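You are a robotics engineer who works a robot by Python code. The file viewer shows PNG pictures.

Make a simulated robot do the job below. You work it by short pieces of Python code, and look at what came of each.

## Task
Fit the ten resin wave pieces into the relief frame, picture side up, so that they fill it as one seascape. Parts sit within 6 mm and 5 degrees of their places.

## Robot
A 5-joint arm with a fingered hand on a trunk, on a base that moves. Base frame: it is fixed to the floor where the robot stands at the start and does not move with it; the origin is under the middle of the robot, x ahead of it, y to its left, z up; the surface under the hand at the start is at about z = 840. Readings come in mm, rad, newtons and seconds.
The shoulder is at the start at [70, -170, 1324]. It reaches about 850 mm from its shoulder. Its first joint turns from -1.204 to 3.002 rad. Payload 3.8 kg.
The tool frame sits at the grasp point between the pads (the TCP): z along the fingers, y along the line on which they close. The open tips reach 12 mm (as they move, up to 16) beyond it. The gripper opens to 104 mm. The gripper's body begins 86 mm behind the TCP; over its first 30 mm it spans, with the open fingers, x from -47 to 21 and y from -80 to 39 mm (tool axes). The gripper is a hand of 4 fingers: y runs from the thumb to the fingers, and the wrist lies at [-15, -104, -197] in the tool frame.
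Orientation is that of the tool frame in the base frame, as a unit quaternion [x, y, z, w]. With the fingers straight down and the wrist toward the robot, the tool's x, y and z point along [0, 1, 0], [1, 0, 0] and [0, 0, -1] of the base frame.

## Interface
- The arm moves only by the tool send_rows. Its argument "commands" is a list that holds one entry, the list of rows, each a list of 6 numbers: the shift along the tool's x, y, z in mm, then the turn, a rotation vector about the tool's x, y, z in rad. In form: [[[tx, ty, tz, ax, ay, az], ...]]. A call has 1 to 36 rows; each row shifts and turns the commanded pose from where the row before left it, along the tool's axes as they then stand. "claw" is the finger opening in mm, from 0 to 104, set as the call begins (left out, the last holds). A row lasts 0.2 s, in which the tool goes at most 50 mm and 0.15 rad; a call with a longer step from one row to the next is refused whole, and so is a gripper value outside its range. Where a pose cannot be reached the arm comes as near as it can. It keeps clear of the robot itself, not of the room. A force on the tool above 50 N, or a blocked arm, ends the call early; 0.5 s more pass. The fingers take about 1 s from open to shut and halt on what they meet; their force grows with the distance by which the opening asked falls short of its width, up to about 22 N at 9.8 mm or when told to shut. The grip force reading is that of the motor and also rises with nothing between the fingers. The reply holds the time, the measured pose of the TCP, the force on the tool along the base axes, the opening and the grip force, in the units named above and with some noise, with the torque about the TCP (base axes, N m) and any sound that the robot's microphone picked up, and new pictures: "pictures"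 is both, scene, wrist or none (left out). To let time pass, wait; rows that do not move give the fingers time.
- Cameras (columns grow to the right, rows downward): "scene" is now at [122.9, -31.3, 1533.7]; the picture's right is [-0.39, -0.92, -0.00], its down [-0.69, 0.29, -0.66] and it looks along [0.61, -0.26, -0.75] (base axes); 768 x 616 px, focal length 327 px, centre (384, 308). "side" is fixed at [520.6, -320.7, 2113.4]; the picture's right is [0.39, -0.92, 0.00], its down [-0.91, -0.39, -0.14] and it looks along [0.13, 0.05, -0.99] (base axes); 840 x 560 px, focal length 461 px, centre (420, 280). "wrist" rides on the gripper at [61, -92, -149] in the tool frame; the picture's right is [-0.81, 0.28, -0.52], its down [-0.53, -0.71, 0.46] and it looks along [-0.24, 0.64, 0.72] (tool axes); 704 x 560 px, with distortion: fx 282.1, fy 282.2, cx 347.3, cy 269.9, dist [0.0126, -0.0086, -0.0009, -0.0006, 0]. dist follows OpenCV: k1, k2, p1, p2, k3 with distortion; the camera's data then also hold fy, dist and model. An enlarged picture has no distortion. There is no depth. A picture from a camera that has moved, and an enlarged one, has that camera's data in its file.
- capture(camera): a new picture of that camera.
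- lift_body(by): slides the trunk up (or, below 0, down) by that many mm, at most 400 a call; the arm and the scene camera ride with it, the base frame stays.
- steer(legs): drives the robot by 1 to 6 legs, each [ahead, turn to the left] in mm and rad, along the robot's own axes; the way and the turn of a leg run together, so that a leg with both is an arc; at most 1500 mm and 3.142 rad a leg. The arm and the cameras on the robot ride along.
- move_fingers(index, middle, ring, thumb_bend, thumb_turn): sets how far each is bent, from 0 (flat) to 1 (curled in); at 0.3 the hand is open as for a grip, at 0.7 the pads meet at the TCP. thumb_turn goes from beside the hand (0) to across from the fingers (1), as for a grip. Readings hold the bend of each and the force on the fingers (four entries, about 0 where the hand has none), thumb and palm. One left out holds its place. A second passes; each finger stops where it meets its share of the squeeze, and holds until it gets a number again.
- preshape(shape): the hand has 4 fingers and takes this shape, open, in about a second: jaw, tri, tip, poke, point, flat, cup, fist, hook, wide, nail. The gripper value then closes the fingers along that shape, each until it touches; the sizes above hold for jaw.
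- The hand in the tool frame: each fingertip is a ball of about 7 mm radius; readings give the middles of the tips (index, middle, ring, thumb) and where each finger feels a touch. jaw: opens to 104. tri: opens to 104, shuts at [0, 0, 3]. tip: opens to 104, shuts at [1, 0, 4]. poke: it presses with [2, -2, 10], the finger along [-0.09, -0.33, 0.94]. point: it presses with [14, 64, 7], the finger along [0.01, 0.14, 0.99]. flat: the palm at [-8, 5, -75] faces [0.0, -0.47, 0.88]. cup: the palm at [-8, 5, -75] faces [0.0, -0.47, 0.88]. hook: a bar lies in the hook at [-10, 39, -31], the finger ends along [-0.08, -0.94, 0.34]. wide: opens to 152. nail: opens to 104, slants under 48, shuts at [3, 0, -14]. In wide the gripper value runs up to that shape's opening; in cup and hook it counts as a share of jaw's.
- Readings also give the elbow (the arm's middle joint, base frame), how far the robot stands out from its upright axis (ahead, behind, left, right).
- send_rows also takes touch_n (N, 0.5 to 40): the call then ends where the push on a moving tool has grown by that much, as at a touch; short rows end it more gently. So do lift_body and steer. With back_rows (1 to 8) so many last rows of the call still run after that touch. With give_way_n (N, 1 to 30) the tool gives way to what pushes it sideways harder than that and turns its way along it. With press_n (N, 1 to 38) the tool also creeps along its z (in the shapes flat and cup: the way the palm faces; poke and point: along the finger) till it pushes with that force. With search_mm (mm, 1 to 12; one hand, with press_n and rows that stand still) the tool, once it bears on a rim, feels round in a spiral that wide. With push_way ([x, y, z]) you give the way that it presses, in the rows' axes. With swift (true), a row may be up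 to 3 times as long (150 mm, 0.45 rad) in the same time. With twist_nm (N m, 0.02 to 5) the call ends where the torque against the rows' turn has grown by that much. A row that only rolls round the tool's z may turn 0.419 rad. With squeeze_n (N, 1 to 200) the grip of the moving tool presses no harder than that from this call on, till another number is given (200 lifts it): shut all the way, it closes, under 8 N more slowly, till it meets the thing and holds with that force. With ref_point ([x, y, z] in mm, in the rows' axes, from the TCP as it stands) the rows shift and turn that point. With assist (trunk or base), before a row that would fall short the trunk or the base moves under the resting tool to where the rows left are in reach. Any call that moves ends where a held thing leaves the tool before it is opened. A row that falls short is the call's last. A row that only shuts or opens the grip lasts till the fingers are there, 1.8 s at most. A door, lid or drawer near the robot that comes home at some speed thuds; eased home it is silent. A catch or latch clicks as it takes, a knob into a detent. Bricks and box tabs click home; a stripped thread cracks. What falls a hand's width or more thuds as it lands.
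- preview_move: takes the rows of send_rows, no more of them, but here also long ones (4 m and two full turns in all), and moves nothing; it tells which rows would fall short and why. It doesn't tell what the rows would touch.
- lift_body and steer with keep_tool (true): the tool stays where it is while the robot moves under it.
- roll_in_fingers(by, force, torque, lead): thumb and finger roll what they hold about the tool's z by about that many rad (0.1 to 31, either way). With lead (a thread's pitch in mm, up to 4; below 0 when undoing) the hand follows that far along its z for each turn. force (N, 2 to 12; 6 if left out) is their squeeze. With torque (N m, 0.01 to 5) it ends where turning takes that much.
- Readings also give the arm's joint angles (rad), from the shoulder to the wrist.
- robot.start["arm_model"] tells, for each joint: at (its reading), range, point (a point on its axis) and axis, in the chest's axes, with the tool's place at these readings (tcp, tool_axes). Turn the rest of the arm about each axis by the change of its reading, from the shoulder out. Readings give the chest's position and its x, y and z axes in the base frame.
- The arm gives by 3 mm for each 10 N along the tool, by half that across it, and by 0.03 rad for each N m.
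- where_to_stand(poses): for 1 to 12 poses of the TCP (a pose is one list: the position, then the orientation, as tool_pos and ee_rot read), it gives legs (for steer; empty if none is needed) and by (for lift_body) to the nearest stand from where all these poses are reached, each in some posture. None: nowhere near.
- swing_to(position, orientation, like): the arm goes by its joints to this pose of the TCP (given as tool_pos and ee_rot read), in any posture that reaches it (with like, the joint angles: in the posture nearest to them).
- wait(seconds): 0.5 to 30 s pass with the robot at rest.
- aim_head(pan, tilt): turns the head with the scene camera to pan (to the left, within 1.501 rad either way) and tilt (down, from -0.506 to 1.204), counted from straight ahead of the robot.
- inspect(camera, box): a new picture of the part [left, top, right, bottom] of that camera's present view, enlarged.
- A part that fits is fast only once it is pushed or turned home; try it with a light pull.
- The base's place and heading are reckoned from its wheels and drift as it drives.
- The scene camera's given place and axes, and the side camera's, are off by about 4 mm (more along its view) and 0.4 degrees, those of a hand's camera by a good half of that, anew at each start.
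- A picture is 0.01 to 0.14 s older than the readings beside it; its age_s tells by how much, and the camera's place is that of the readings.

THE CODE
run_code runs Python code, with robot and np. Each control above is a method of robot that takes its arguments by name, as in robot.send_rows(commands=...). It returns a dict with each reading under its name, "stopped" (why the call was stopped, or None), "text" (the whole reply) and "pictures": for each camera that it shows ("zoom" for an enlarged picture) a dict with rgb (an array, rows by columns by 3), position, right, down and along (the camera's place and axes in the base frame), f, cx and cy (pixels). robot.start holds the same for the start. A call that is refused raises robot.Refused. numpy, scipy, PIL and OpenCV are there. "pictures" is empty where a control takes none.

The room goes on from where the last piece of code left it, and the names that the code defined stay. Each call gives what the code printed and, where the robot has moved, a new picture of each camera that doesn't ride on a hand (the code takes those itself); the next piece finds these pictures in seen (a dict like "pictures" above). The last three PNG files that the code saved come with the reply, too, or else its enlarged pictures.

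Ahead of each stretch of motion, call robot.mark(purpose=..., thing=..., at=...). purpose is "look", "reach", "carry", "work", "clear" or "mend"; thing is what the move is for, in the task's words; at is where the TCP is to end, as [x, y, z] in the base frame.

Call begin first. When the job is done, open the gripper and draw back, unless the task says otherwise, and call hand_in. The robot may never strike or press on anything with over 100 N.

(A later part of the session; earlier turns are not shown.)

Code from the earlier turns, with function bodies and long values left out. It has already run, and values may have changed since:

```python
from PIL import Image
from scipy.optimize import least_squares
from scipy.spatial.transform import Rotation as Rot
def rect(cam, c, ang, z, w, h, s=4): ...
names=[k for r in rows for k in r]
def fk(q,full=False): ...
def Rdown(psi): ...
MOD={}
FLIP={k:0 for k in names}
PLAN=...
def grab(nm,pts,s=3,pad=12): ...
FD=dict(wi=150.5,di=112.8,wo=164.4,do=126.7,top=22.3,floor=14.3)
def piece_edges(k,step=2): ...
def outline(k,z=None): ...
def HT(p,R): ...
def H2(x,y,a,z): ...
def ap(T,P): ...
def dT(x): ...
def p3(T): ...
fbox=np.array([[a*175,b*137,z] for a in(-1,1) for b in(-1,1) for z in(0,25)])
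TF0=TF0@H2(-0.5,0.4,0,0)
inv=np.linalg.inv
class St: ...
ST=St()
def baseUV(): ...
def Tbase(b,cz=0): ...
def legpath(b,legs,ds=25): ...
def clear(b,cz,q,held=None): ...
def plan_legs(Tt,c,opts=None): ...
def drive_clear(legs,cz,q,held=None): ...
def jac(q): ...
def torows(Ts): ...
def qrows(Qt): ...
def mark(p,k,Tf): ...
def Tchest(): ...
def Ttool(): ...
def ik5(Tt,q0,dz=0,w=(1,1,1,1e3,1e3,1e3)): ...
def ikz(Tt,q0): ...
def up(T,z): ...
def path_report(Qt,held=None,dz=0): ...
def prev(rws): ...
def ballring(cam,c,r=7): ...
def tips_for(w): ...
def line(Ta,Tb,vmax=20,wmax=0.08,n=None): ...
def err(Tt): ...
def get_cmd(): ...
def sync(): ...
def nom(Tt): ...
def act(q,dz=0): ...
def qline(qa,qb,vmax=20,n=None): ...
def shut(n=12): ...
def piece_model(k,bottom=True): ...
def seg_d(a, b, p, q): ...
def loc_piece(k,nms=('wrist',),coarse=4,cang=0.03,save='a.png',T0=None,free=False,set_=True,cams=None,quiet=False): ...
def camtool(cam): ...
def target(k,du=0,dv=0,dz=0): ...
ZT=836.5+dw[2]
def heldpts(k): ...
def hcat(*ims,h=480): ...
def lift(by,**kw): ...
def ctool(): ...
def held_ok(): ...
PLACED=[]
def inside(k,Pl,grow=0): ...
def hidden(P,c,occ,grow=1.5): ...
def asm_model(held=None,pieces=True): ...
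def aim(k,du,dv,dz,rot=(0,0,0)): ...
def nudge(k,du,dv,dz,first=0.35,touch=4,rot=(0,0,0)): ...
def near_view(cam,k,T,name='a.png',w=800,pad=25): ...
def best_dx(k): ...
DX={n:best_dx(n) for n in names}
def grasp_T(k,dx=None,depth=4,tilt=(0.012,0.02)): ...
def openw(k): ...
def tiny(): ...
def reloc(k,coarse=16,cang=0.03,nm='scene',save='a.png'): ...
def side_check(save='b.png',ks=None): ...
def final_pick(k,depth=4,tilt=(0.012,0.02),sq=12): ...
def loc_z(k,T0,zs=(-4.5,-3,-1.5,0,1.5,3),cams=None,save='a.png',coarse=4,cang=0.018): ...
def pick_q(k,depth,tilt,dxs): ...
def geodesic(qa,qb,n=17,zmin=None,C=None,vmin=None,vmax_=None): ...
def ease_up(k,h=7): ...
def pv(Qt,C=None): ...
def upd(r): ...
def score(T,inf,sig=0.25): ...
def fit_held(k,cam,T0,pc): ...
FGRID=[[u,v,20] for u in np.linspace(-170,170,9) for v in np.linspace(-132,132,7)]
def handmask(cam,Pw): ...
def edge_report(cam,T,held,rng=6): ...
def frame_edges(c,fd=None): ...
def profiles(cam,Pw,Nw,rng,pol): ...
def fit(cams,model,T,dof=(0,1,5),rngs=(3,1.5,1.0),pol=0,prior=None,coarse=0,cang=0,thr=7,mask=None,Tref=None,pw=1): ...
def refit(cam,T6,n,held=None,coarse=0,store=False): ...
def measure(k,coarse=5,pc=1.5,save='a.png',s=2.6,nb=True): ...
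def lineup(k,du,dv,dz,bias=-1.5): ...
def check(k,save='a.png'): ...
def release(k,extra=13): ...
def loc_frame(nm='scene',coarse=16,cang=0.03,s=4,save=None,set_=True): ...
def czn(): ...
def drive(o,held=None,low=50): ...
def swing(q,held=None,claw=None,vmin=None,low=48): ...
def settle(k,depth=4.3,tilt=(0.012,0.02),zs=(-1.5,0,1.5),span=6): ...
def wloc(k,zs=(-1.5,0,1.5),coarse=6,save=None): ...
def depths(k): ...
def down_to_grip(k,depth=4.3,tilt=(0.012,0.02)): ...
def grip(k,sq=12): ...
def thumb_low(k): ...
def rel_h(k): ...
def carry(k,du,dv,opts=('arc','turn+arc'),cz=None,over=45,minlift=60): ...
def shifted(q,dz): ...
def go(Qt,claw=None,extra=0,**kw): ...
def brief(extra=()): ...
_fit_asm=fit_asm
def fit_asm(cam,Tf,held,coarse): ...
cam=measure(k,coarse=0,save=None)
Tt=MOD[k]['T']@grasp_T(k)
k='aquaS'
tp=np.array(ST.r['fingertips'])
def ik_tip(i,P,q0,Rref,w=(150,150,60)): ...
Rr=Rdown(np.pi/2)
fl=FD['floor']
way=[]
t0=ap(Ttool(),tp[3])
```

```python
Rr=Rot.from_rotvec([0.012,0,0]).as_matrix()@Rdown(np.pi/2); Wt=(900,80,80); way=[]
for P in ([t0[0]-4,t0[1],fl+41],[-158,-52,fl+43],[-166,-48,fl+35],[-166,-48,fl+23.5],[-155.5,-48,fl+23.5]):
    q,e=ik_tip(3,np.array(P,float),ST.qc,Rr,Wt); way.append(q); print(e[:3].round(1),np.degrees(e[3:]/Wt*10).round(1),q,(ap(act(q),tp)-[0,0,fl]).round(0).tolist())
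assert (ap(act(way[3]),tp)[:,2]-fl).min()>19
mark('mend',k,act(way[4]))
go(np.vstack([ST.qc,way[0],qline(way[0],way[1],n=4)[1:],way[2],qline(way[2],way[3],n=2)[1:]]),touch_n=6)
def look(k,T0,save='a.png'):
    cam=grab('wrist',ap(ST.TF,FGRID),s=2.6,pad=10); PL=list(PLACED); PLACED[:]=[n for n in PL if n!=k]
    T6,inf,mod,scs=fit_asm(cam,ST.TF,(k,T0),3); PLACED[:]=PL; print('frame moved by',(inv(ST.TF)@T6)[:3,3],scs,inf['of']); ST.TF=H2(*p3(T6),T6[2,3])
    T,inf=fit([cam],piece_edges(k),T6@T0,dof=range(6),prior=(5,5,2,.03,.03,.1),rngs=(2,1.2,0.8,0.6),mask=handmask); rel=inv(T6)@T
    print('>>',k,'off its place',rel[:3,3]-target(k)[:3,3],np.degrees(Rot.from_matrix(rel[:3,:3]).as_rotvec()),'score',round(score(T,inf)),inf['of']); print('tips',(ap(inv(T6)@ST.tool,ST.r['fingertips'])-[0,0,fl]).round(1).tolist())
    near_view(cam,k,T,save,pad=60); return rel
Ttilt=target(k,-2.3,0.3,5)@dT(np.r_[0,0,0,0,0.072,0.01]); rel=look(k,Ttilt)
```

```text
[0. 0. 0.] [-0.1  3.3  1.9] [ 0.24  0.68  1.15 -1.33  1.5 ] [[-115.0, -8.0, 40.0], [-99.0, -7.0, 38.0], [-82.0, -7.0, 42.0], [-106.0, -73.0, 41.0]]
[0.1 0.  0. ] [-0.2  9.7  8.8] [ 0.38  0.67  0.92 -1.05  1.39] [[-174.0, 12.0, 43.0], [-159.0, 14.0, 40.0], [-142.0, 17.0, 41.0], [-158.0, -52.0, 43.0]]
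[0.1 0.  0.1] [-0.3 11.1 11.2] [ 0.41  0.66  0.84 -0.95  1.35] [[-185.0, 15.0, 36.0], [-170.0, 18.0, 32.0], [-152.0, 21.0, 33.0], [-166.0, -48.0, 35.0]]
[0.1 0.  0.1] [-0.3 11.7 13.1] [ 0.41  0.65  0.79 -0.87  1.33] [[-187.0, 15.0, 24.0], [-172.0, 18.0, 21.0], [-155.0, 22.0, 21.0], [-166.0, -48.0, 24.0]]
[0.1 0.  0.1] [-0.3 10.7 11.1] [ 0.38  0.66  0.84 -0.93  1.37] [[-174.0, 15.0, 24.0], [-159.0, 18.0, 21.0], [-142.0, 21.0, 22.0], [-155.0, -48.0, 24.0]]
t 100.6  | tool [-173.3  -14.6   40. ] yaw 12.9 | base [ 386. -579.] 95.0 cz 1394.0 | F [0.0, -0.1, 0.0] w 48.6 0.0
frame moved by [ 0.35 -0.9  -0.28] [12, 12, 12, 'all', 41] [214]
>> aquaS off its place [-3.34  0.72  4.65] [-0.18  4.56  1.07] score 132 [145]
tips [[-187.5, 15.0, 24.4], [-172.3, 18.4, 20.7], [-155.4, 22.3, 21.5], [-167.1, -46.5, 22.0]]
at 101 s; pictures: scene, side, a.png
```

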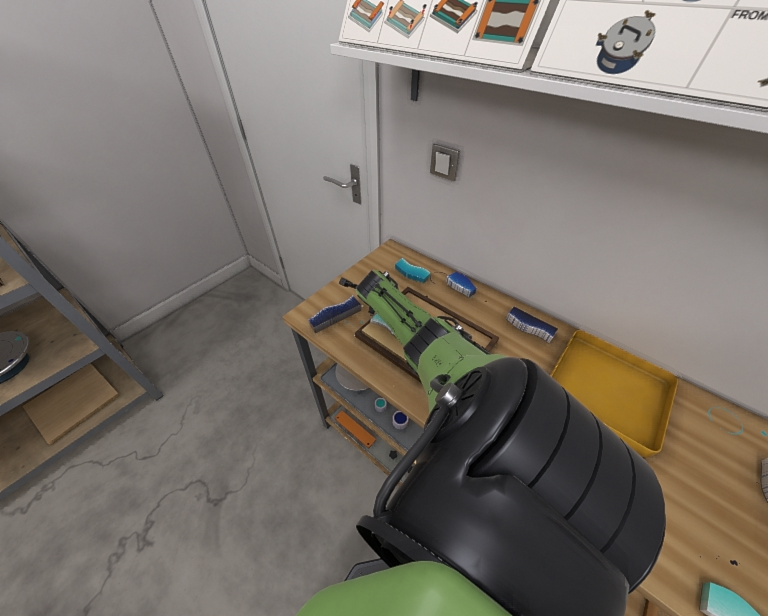

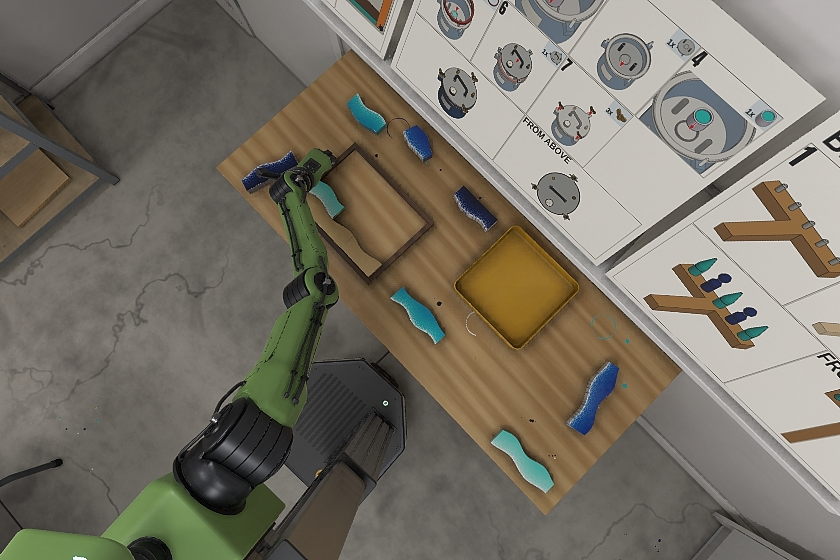

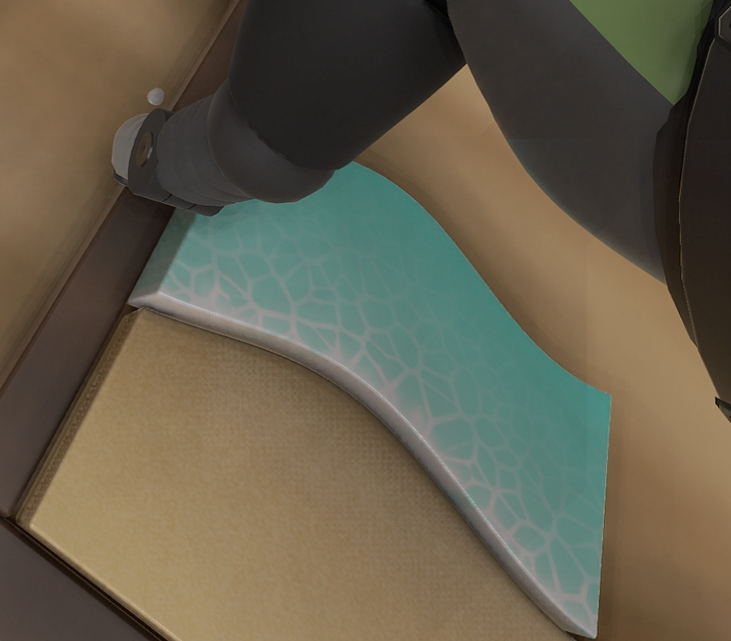

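```python
sync(); p0=ap(act(ST.qc),tp[3]); q,e=ik_tip(3,p0+[11.2,0,0.5],ST.qc,Rr,Wt)
go(qline(ST.qc,q,n=4),touch_n=5); print(ST.r['finger forces'],ST.r.get('touch'))
cam=grab('side',ap(TF0,fbox),s=6,pad=4); Tf,inf=fit([cam],asm_model(None,False),TF0,pol=1,coarse=2,cang=0.006)
Image.fromarray(rect(cam,ap(Tf,[-80,-55,0])[:2],p3(Tf)[2],ZT+33,200,150,3)).save('b.png')
rel=look(k,target(k,0,1,0.5))
```

```text
t 101.9  | tool [-159.3  -14.9   42.1] yaw 10.1 | base [ 389. -576.] 95.3 cz 1394.0 | F [-0.3, 0.1, 0.5] w 48.5 0.0
[0.1, 0.0, 0.0, 0.0, 0.5, 0.1] [None, None, None, [-6.9, -34.0, 6.3]]
frame moved by [0.39 1.25 2.17] [28, 27, 27, 'all', 80] [284]
>> aquaS off its place [ 1.03 -0.32 -2.16] [-0.07  0.21  0.44] score 115 [133]
tips [[-172.0, 14.0, 23.6], [-156.5, 16.5, 20.2], [-139.4, 19.6, 21.3], [-154.8, -48.6, 21.9]]
at 102 s; pictures: scene, side, b.png, a.png
```

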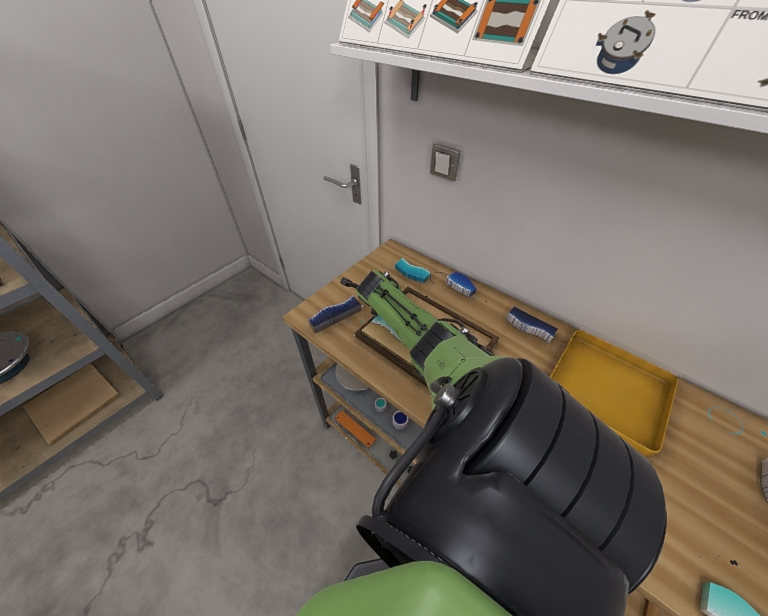

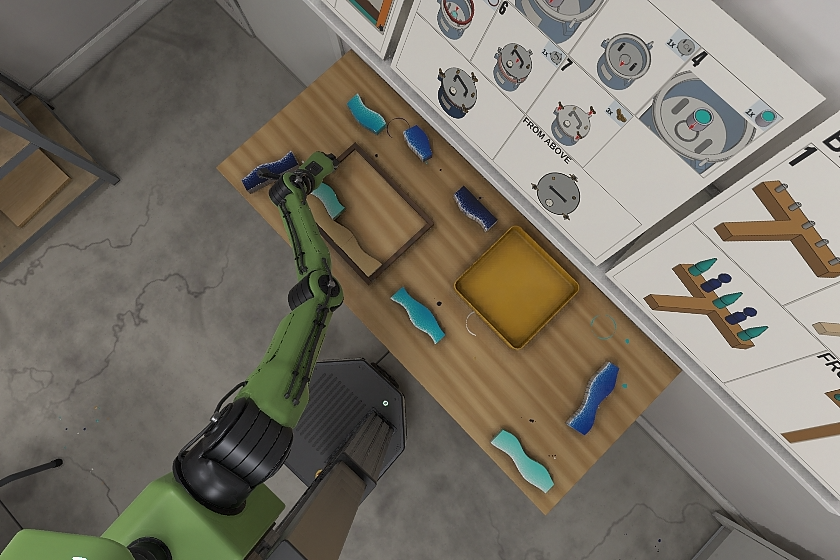

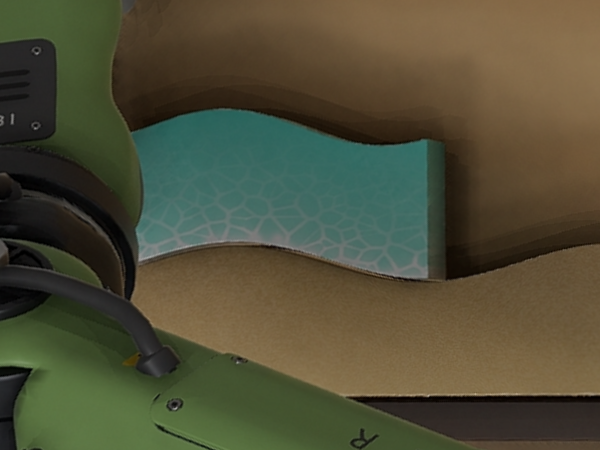

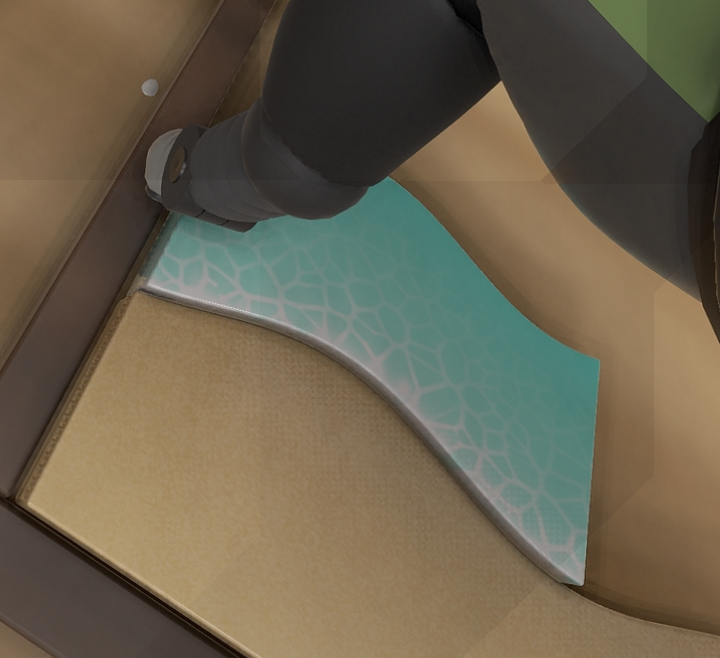

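```python
ST.TF[2,3]=ZT+0.3; MOD['aquaS']['T']=target('aquaS',0.5,0.8)
for n in names:
    m=MOD[n]; DX[n]=(0,0,float(np.interp(0,m['xs'],m['hi']-m['lo'])))
def thumb_low(k):
    z=ap(inv(ST.G),np.array(ST.r['fingertips']))[:,2]; return z[3]-9.0 if not FLIP[k] else z[:3].min()-9.0
def pretilt(k,zr):
    m=MOD[k]; L=m['xs'][-1] if m['side'] else -m['xs'][0]; return (0,float(np.clip((zr-6.0)/L,0,0.08))*(1 if m['side'] else -1),0)
def to_pick(k,o,Tt,up_by=None,cur=None,low=50):
    if cur: mark('clear',cur,up(Ttool(),45))
    by=max(o['cz']+50-czn(),45) if up_by is None else up_by
    lift(min(by,1484-czn()))
    mark('reach',k,Tt); drive(o,low=low); n=loc_frame(); assert n>100
    sync(); q,dz=ikz(nom(Tt),o['q']); print('  ',q,dz); assert dz<-30; swing(q,claw=openw(k),low=36)
k='aquaL'; Tt=MOD[k]['T']@grasp_T(k,depth=3.8); c=PLAN[(k,'pick')].copy(); c[3]=1385; o=plan_legs(Tt,c,opts=['arc'])
to_pick(k,o,Tt,cur='aquaS'); side_check(); tiny()
```

```text
arc cost 4.5 [[-495.1, -0.5391]] [ 871. -663.] 64.5 cz 1370 [-0.52  0.75  1.97 -1.28  1.57] dmin 369
t 103.0  | tool [-160.5  -17.9   89.4] yaw 10.1 | base [ 390. -577.] 95.4 cz 1439.0 | F [-0.4, 0.5, 0.7] w 48.1 0.0
  drive: wall,low,shelf,table [141.  74. 185. 369.]
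t 106.1  | tool [686.  103.7  87.9] yaw -20.4 | base [ 876. -664.] 64.5 cz 1438.0 | F [-0.3, 0.6, -0.2] w 48.1 0.1
scene frame moved by [7.   8.24] -0.21 deg inl 344 [356]
   [-0.52  0.75  1.93 -1.25  1.57] -58.09217060141059
  swing rows 10 wall,low,shelf [158.  63. 185.] least V -147.0
t 108.6  | tool [ 785.3 -146.5   79.8] yaw 0.3 | base [ 872. -669.] 64.8 cz 1438.0 | F [0.1, -0.1, 0.5] w 73.4 0.0
side: frame [ 0.03 -0.32] -0.04 342 [455]
   sandS [1.11 1.62] -0.02 inl 193 [200] | held [1.1 1.6]
   sandL [0.61 0.36] 0.33 inl 226 [265] | held [0.5  0.45]
   aquaS [1.19 1.07] 0.19 inl 177 [190] | held [0.5 0.8]
at 109 s; pictures: scene, side, b.png, a.png
```

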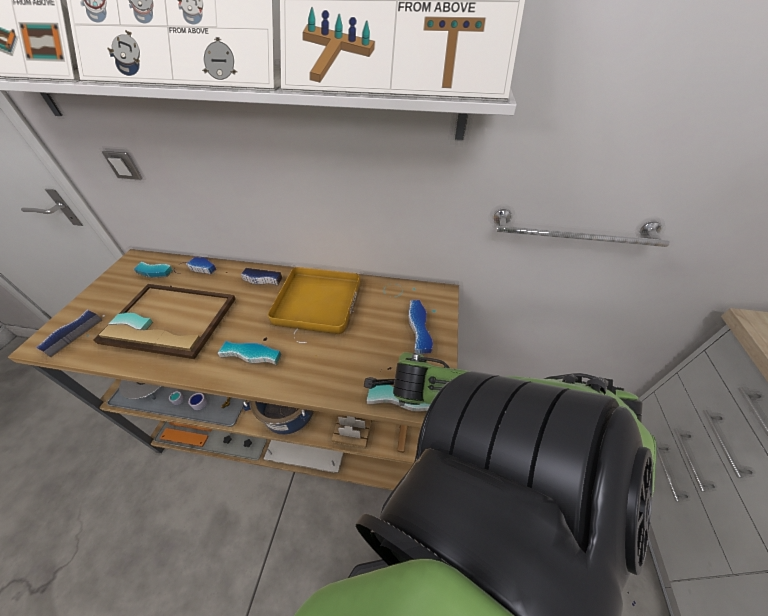

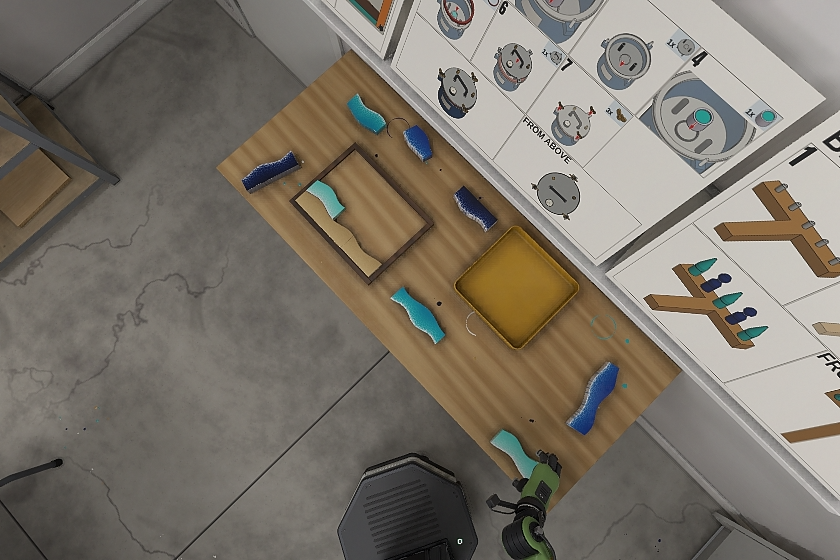

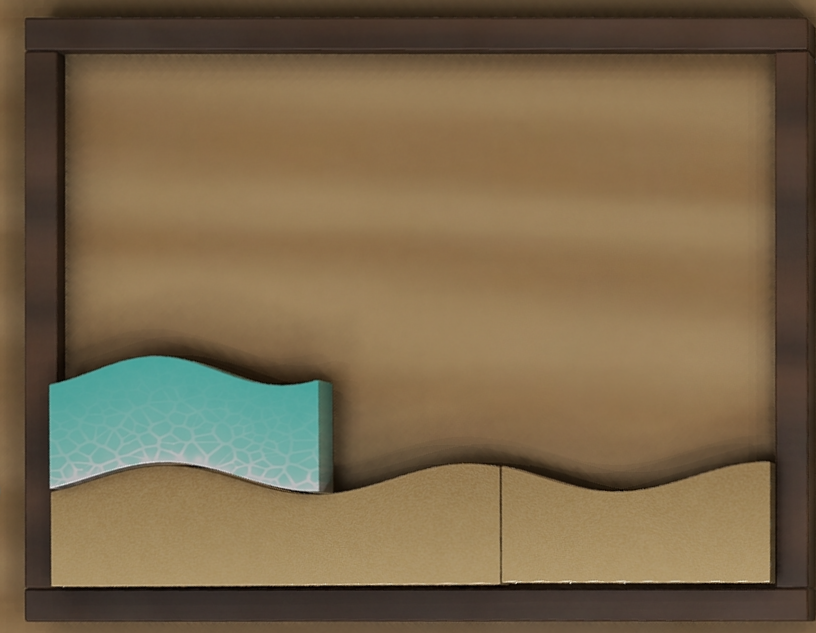

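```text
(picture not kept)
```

```python
MOD['aquaS']['T']=target('aquaS',1.19,1.07)@H2(0,0,0.003,0); MOD['sandL']['T']=target('sandL',0.6,0.42)@H2(0,0,0.0045,0)
def down_to_grip(k,depth=3.8,tilt=(0.012,0.02)):
    wloc(k); Tt=MOD[k]['T']@grasp_T(k,depth=depth,tilt=tilt); e=inv(Tt)@up(Ttool(),Tt[2,3]-Ttool()[2,3]); ev=np.degrees(Rot.from_matrix(e[:3,:3]).as_rotvec())
    print('  off the grasp (tool x,y)',e[:2,3],ev)
    if abs(e[0,3])>2.5 or abs(e[1,3])>3.0 or np.abs(ev).max()>2:
        sync(); q,dz=ikz(nom(Tt),ST.qc); assert act(q)[2,3]>Tt[2,3]+18; go(qline(ST.qc,q,vmax=12))
    lift(depths(k)[3]-depth); wloc(k,zs=(0,),coarse=3); d=depths(k); print('  tip depths',d)
    if abs(d[3]-depth)>0.9:
        sync(); q,e=ik5(up(Tchest()@HT(*fk(ST.qc)),d[3]-depth),ST.qc,w=(.3,.3,1,200,200,200)); go(qline(ST.qc,q,vmax=8)); wloc(k,zs=(0,),coarse=3); print('  tip depths',depths(k))
down_to_grip(k); d=depths(k); assert 2.8<d[3]<5.5
grip(k)
```

```text
aquaL [(134, [-2.1, 1.1, 0.9]), (133, [-2.1, 1.1, 0.9]), (129, [-2.2, 1.4, 0.4])] [166]
  off the grasp (tool x,y) [-1.7  -0.75] [ 0.09  0.3  -0.13]
t 109.9  | tool [ 788.5 -147.6   18.2] yaw 0.4 | base [ 875. -670.] 64.9 cz 1378.0 | F [0.3, -0.4, -0.7] w 73.4 0.1
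   aquaL [(158, [0.8, -0.1, -0.4])] [191]
  tip depths [6.54 6.75 3.23 4.15]
t 112.2  | tool [ 787.7 -147.2   18.4] yaw 0.1 | base [ 873. -670.] 64.7 cz 1378.0 | F [0.3, 0.5, 0.9] w 32.9 8.5
    fingertips [[6.4, 19.5, 3.9], [-11.4, 21.9, 4.0], [-27.3, 29.3, 0.4], [-0.5, -30.0, 2.8]]
    finger forces [4.7, 3.6, 0.1, 0.0, 7.9, 0.0]
  pushed by [ 0.34 -2.31] -1.1
aquaL in hand moved by [-0.   -0.21 -0.07] [-0.26 -0.06 -0.07] score [173] of [179]
  touch in piece [[-5.5, 16.1, 14.1], [14.1, 18.6, 13.0], None, [2.8, -23.8, 15.3]] h 20.5
at 112 s; pictures: scene, side, a.png
```

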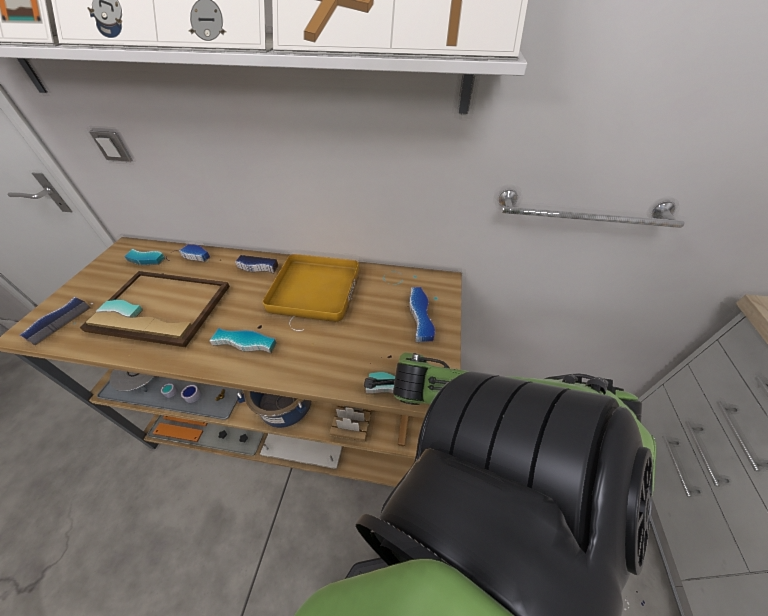

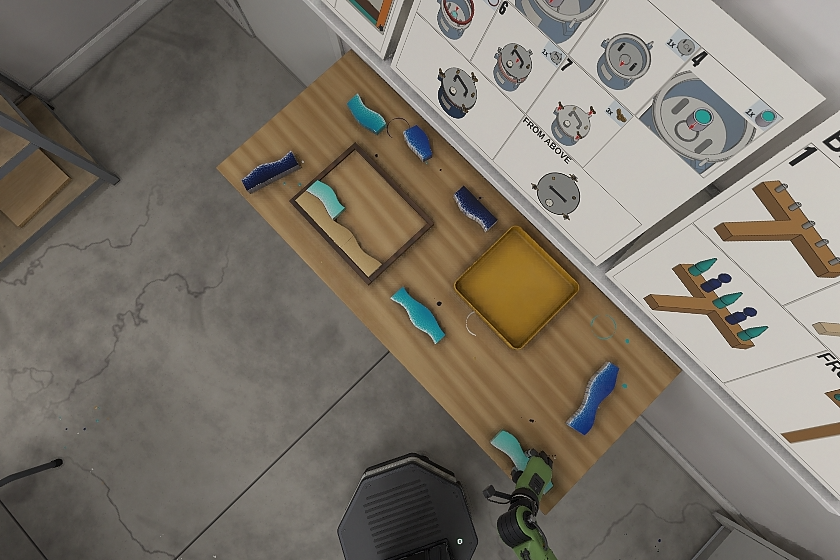

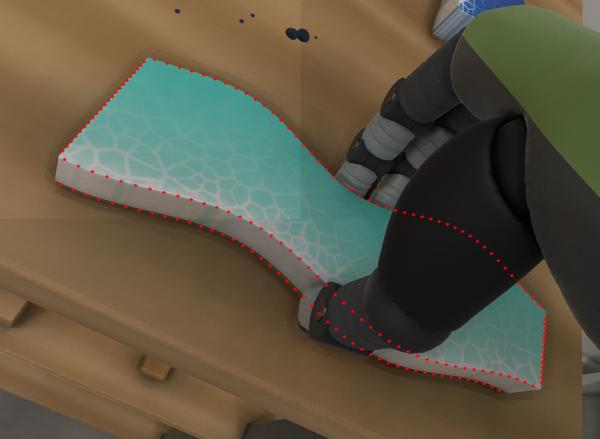

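```python
def ease_up(k,h=7):
    sync(); q,e=ik5(up(act(ST.qc),h),ST.qc,w=(.3,.3,1,300,300,300)); Qt=qline(ST.qc,q,n=2); go(np.vstack([Qt[:1],Qt[:1],Qt])); print('  ',ST.r['finger forces'],ST.r['fingertips'])
    T0=ST.tool@ST.G; cam=grab('wrist',ap(T0,np.vstack([outline(k),outline(k,0)])),s=3,pad=30); T=fit_held(k,cam,T0,2); d=inv(T0)@T; ST.G=inv(ST.tool)@T
    return held_ok() and Rot.from_matrix(d[:3,:3]).magnitude()<0.07
def carry(k,du,dv,opts=('arc','turn+arc'),cz=None,tilt=True):
    zr=rel_h(k); Tp=target(k,du,dv,zr)@dT(np.r_[0,0,0,np.array(pretilt(k,zr))*tilt])@inv(ST.G); c=PLAN[(k,'place')].copy()
    if cz: c[3]=cz
    o=plan_legs(Tp,c,opts=opts); print('  release height %.1f'%zr,'tilt',np.degrees(pretilt(k,zr)[1]).round(1)); return Tp,o
def pathV(o,q): return [tuple((Tbase(b,czn())@HT(*fk(q)))[:2,3].round().astype(int).tolist()) for b in legpath(baseUV(),o['legs'])[::4]]
mark('carry',k,target(k,dz=11)@inv(ST.G)); print(ease_up(k))
Tp,o=carry(k,1.5,2.5,tilt=0.5); print(pathV(o,ST.q)); print(pathV(o,o['q'])); tiny()
```

```text
t 114.1  | tool [ 785.9 -152.2   24.2] yaw 0.2 | base [ 873. -670.] 64.7 cz 1378.0 | F [-1.1, -0.3, -2.4] w 32.0 12.2
   [6.7, 4.0, 1.1, 0.0, 11.8, 0.0] [[6.4, 19.5, 3.9], [-10.4, 21.5, 3.3], [-26.4, 27.1, 0.3], [1.3, -29.7, 3.0]]
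aquaL in hand moved by [ 0.01 -0.39  0.12] [-0.19 -0.09 -0.51] score [173, 172, 142] of [179]
True
arc cost 3.8 [[403.9, 0.4035]] [ 483. -575.] 87.8 cz 1377 [ 0.12  0.63  1.4  -1.41  1.48] dmin 371
turn+arc cost 5.8 [[0.0, -0.1779], [389.5, 0.6363]] [ 507. -557.] 91.0 cz 1377 [ 0.13  0.64  1.39 -1.44  1.52] dmin 353
  release height 11.3 tilt 3.2
[(786, -156), (641, -129), (494, -116), (347, -119), (201, -136)]
[(692, -12), (534, 5), (374, 5), (215, -10), (59, -41)]
at 114 s; pictures: scene, side, a.png
```

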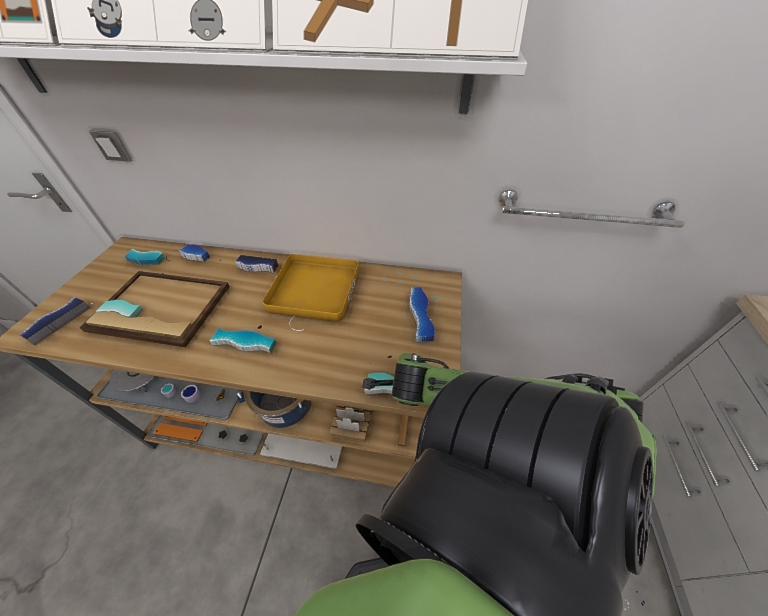

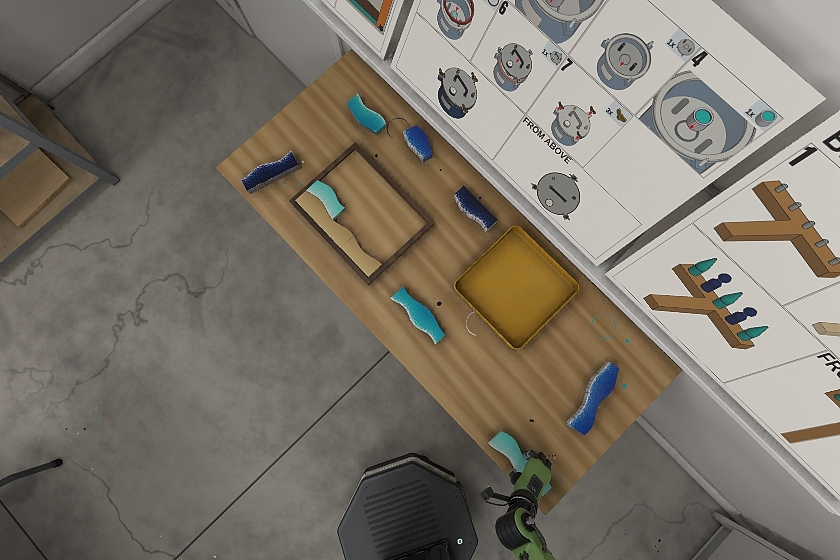

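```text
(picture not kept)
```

```python
def to_place(k,o,Tp,swing_first=True,minlift=52,over=44,vmin=-150):
    lift(min(1484-czn(),max(minlift,o['cz']+over-czn()))); assert held_ok()
    if swing_first:
        sync(); swing(o['q'],heldpts(k),vmin=vmin); assert held_ok()
    drive(o,heldpts(k)); assert held_ok(); n=loc_frame(); assert n>80
    if not swing_first:
        sync(); q,dz=ikz(nom(Tp),o['q']); print('  ',q,dz); assert dz<-28; swing(q,heldpts(k),vmin=vmin); assert held_ok()
    return measure(k,pc=2.5)
cam=to_place(k,o,Tp)
```

```text
t 115.3  | tool [ 786.5 -153.1   75.1] yaw 0.2 | base [ 873. -670.] 64.7 cz 1430.0 | F [0.6, 0.0, -1.7] w 32.0 11.9
  swing rows 7 wall,low,shelf [268.  59. 207.] least V -153.0
t 117.6  | tool [691.5 -11.9  96.5] yaw -21.4 | base [ 873. -670.] 64.7 cz 1430.0 | F [0.1, -0.8, -0.7] w 32.0 12.2
  drive: wall,low,shelf,table [251.  76. 197. 371.]
t 120.2  | tool [ 72.  -37.   96.6] yaw 0.9 | base [ 490. -573.] 87.0 cz 1430.0 | F [0.1, -0.4, -2.3] w 30.5 11.9
scene frame moved by [ 6.11 -0.48] -0.28 deg inl 240 [369]
aquaL in hand moved by [ 0.64  0.6  -0.6 ] [-0.13 -1.44 -0.35] score [164, 163, 143] of [179]
frame moved by [-1.54  0.95 -0.27] [-0.18 -0.03 -0.06] score [248, 248, 243, 'all', 441] of [600]
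   sandS off its place [0.98 1.56] -0.01 deg score 186 of 200 | before [1.1 1.6]
   sandL off its place [0.98 0.43] 0.31 deg score 164 of 200 | before [0.6  0.42]
   aquaS off its place [0.94 0.78] 0.09 deg score 113 of 153 | before [1.19 1.07]
>> aquaL to its place: U 11.04 V 6.59 z 63.43 deg [-0.07  0.26 -0.6 ]
at 120 s; pictures: scene, side, a.png
```

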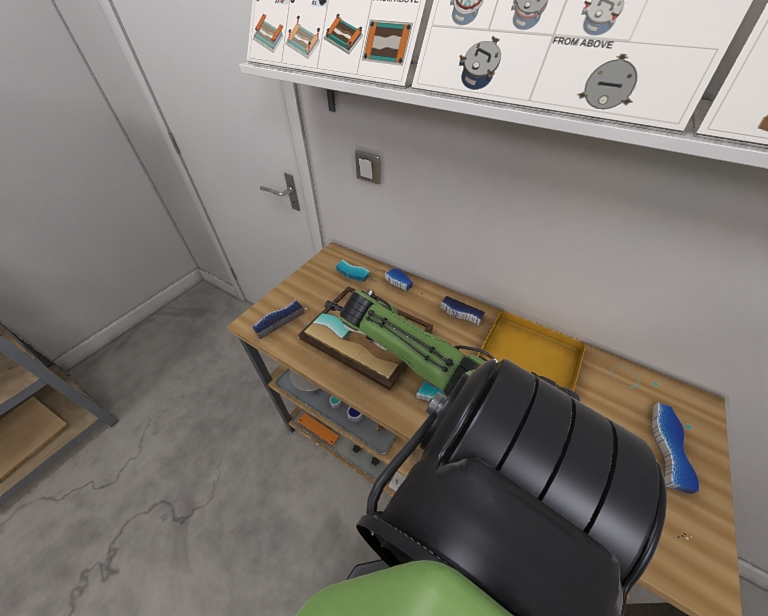

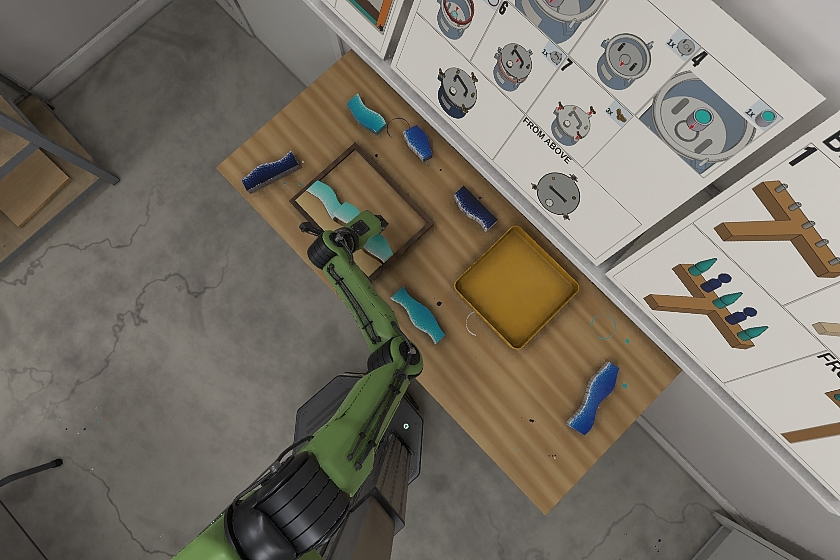

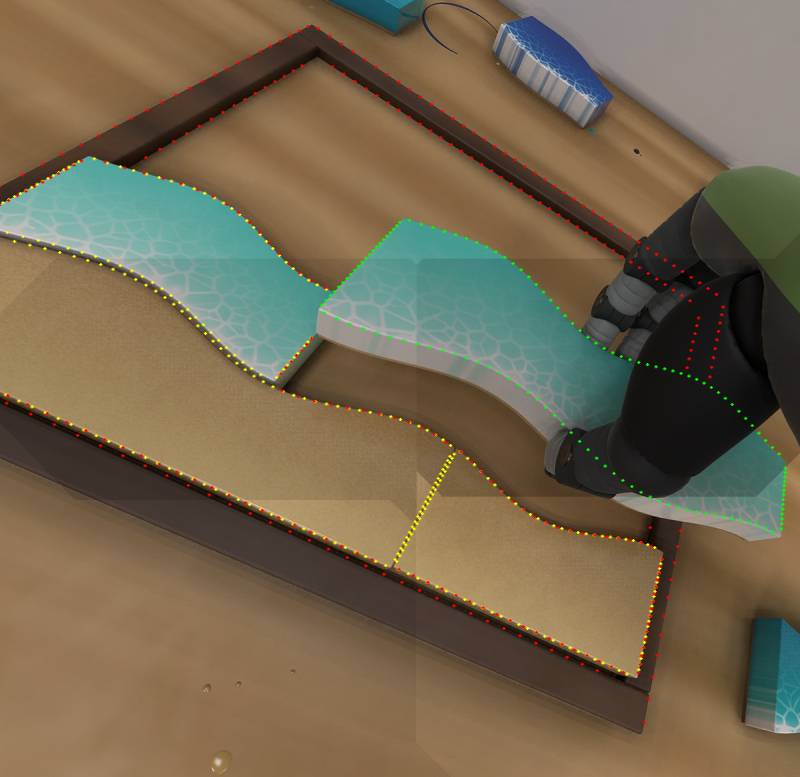

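```python
def lineup(k,du,dv,dz,rot=(0,0,0),bias=-0.5,touch=None):
    sync(); Tp=aim(k,du,dv,dz,rot); q,d=ikz(nom(Tp),ST.qc); zz=ST.rel[2,3]-FD['floor']+act(q)[2,3]-Ttool()[2,3]
    print('  height after the arm move %.1f, trunk %.1f'%(zz,d)); assert zz>max(dz-1,27)
    go(qline(ST.qc,q,vmax=12)); lift(d+bias,**(dict(touch_n=touch) if touch else {}))
def nudges(k,way,touch=5):
    sync(); Qt=[ST.qc]; w=(1,1,1,120,200,300)
    for du,dv,dz,rot in way:
        q,e=ik5(nom(aim(k,du,dv,dz,rot)),Qt[-1],w=w); print('  left over',e[:3].round(1),np.degrees(e[3:]).round(1)); Qt+=list(qline(Qt[-1],q,vmax=4)[1:])
    go(np.array(Qt),touch_n=touch); print('  ',ST.r['finger forces'])
zr=rel_h(k); print(zr)
lineup(k,3.5,4.5,15.5,rot=(0,0.03,0)); assert held_ok()
cam=measure(k,coarse=0,save=None); near_view(cam,k,ST.tool@ST.G)
```

```text
10.249907149506209
  height after the arm move 66.9, trunk -51.4
t 121.1  | tool [ 59.5 -40.1  99.4] yaw 1.8 | base [ 489. -571.] 87.3 cz 1430.0 | F [-0.5, -0.4, -1.5] w 30.5 12.0
t 122.3  | tool [ 58.7 -39.1  48.4] yaw 1.9 | base [ 489. -571.] 87.3 cz 1378.0 | F [0.1, -1.0, -2.3] w 30.5 12.1
aquaL in hand moved by [ 0.45 -0.58  0.29] [-0.25  0.33  0.58] score [173] of [179]
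frame moved by [-0.52  0.52  0.72] [-0.14 -0.    0.02] score [246, 246, 200, 'all', 406] of [566]
   sandS off its place [1.03 1.59] -0.02 deg score 170 of 182 | before [1.1 1.6]
   sandL off its place [1.14 0.45] 0.26 deg score 162 of 195 | before [0.6  0.42]
   aquaS off its place [0.78 0.84] 0.03 deg score 104 of 133 | before [1.19 1.07]
>> aquaL to its place: U 2.59 V 3.58 z 14.63 deg [-0.31  2.14  0.61]
at 122 s; pictures: scene, side, a.png
```

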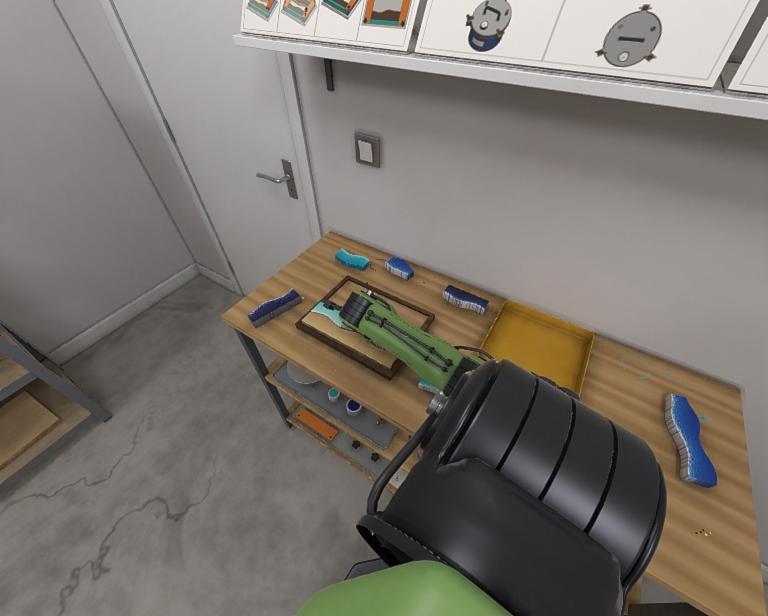

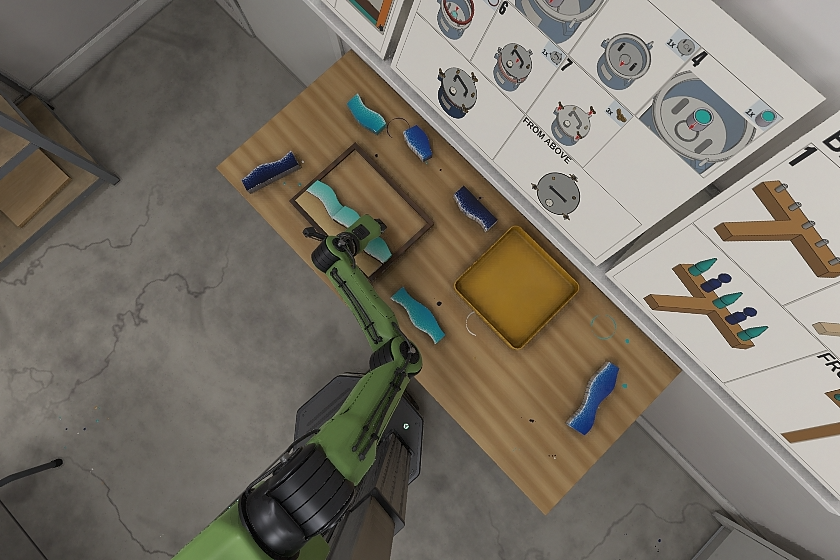

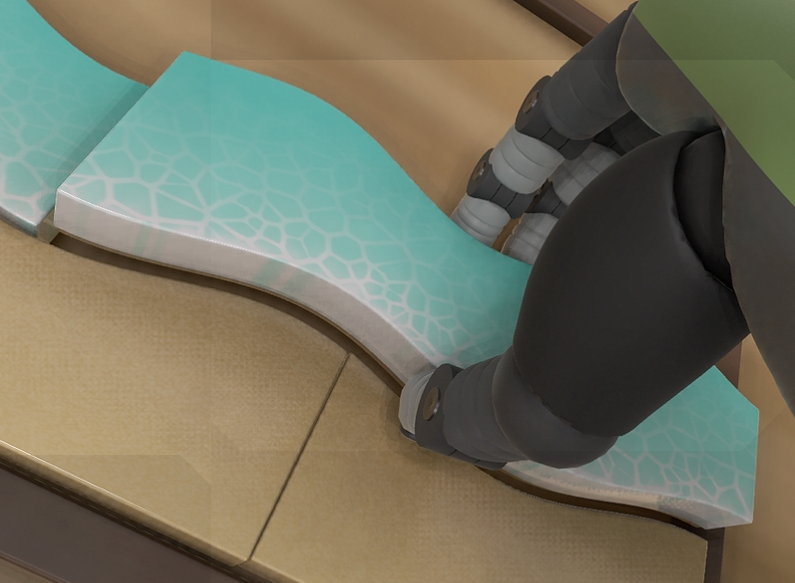

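```python
nudges(k,[(2.0,3.0,12.8,(0,0.032,0)),(-1.3,2.3,12.8,(0,0.032,0)),(-0.3,1.0,10.7,(0,0.05,0))])
ST.useasm=False; cam=measure(k,coarse=0,save=None); ST.useasm=True; near_view(cam,k,ST.tool@ST.G)
```

```text
left over [0.2 0.2 0.2] [-0.7  0.1  0. ]
  left over [0.3 0.3 0.2] [-0.9  0.1  0. ]
  left over [0.3 0.2 0.2] [-0.8  0.1  0. ]
t 124.5  | tool [ 56.3 -42.5  43.7] yaw 1.3 | base [ 489. -571.] 87.3 cz 1378.0 | F [1.2, -0.3, -2.7] w 30.8 12.5
   [6.9, 5.1, 1.1, 0.0, 12.4, 0.0]
aquaL in hand moved by [-0.23  0.07 -0.1 ] [0.53 0.36 0.35] score [172] of [180]
frame moved by [-0.06 -0.44  0.06] [-0.01  0.01 -0.13] score [250, 250, 211] of [304]
   sandS off its place [0.91 1.9 ] 0.39 deg score 159 of 172 | before [1.1 1.6]
   sandL off its place [1.07 1.01] 0.29 deg score 146 of 198 | before [0.6  0.42]
   aquaS off its place [-1.28  1.07] -0.14 deg score 106 of 132 | before [1.19 1.07]
>> aquaL to its place: U -0.69 V 1.23 z 10.70 deg [-0.48  3.1   0.46]
at 124 s; pictures: scene, side, a.png
```

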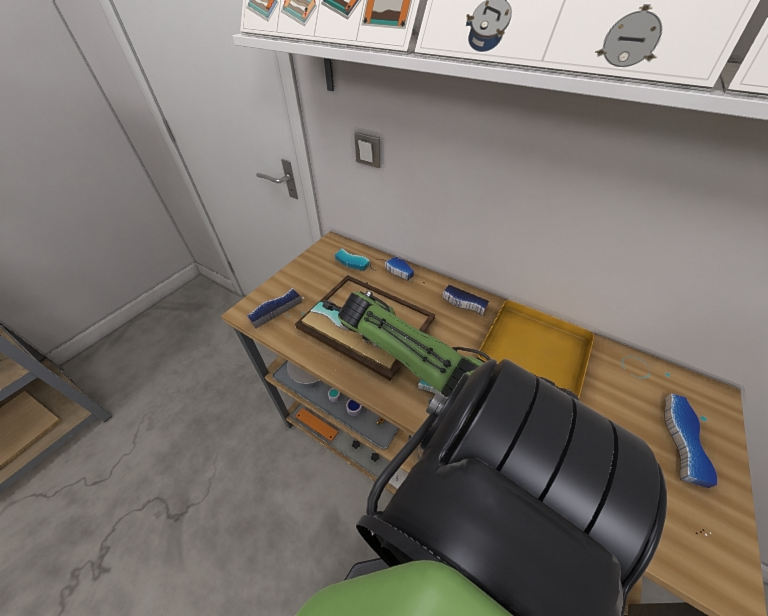

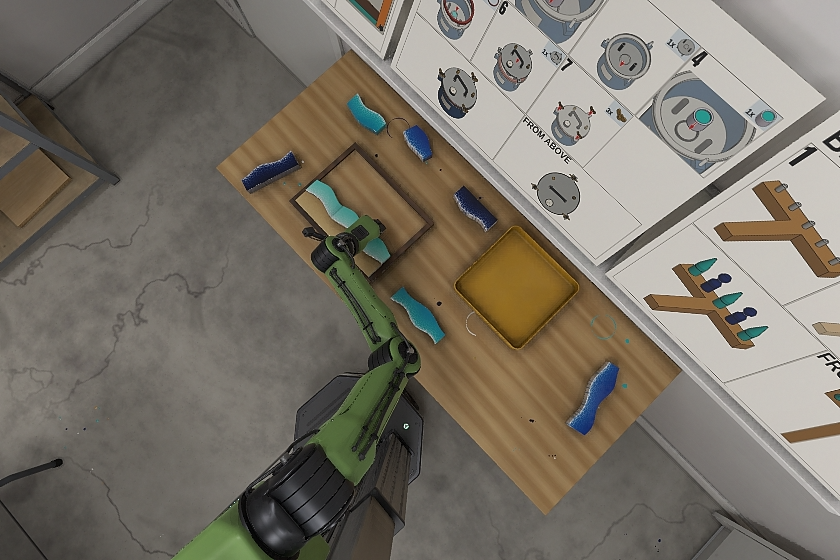

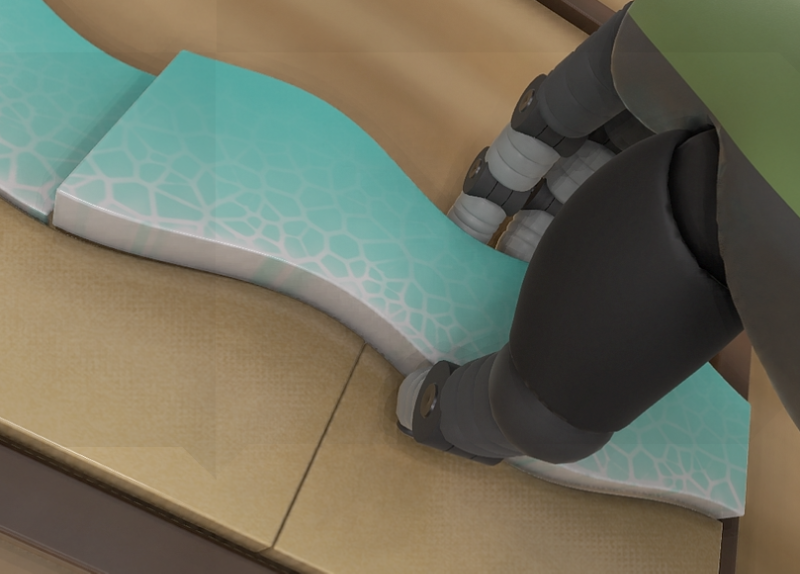

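```python
MOD['aquaS']['T']=target('aquaS',-1.0,0.9)
release(k)
k='tealS'; Tt=MOD[k]['T']@grasp_T(k,depth=5.5,tilt=(-0.012,0.03)); print(MOD[k]['h']-ap(inv(MOD[k]['T'])@Tt,tips_for(48))[:,2],openw(k)); o=plan_legs(Tt,PLAN[(k,'pick')],opts=['arc','turn+arc','arc+turn'])
print(drive_clear(o['legs'],czn()+45,ST.q),clear(o['b'],o['cz'],o['q']))
```

```text
t 125.8  | tool [ 57.7 -42.1  43.4] yaw 1.4 | base [ 490. -570.] 87.4 cz 1378.0 | F [0.8, 0.5, 0.3] w 54.0 0.1
    finger forces [0.0, 0.1, 0.0, 0.1, 0.0, 0.0]
frame moved by [ 0.73  0.22 -0.36] [256, 256, 256, 'all', 367] [541]
>> aquaL flat off its place [ 0.17  1.11 -0.  ] [ 0.   -0.    0.07] score 148 [195]
>> aquaL free off its place [0.43 0.46 0.91] [-0.69  0.24  0.24] score 178 [195]
[6.25 6.57 3.14 5.46] 75.0
arc cost 3.0 [[293.1, -0.1663]] [ 200. -533.] 77.9 cz 1257 [ 0.72  0.7   0.72 -1.13  0.96] dmin 326
arc+turn cost 4.6 [[312.0, -0.1], [0.0, -0.1104]] [ 180. -540.] 75.4 cz 1258 [ 0.72  0.68  0.74 -1.13  0.93] dmin 334
turn+arc cost 4.9 [[0.0, 0.1104], [313.2, -0.3209]] [ 180. -540.] 75.4 cz 1258 [ 0.72  0.68  0.74 -1.13  0.93] dmin 334
[195.  73. 172. 326.] [ 53.72   5.11 243.95 325.96]
at 126 s; pictures: scene, side, a.png
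```

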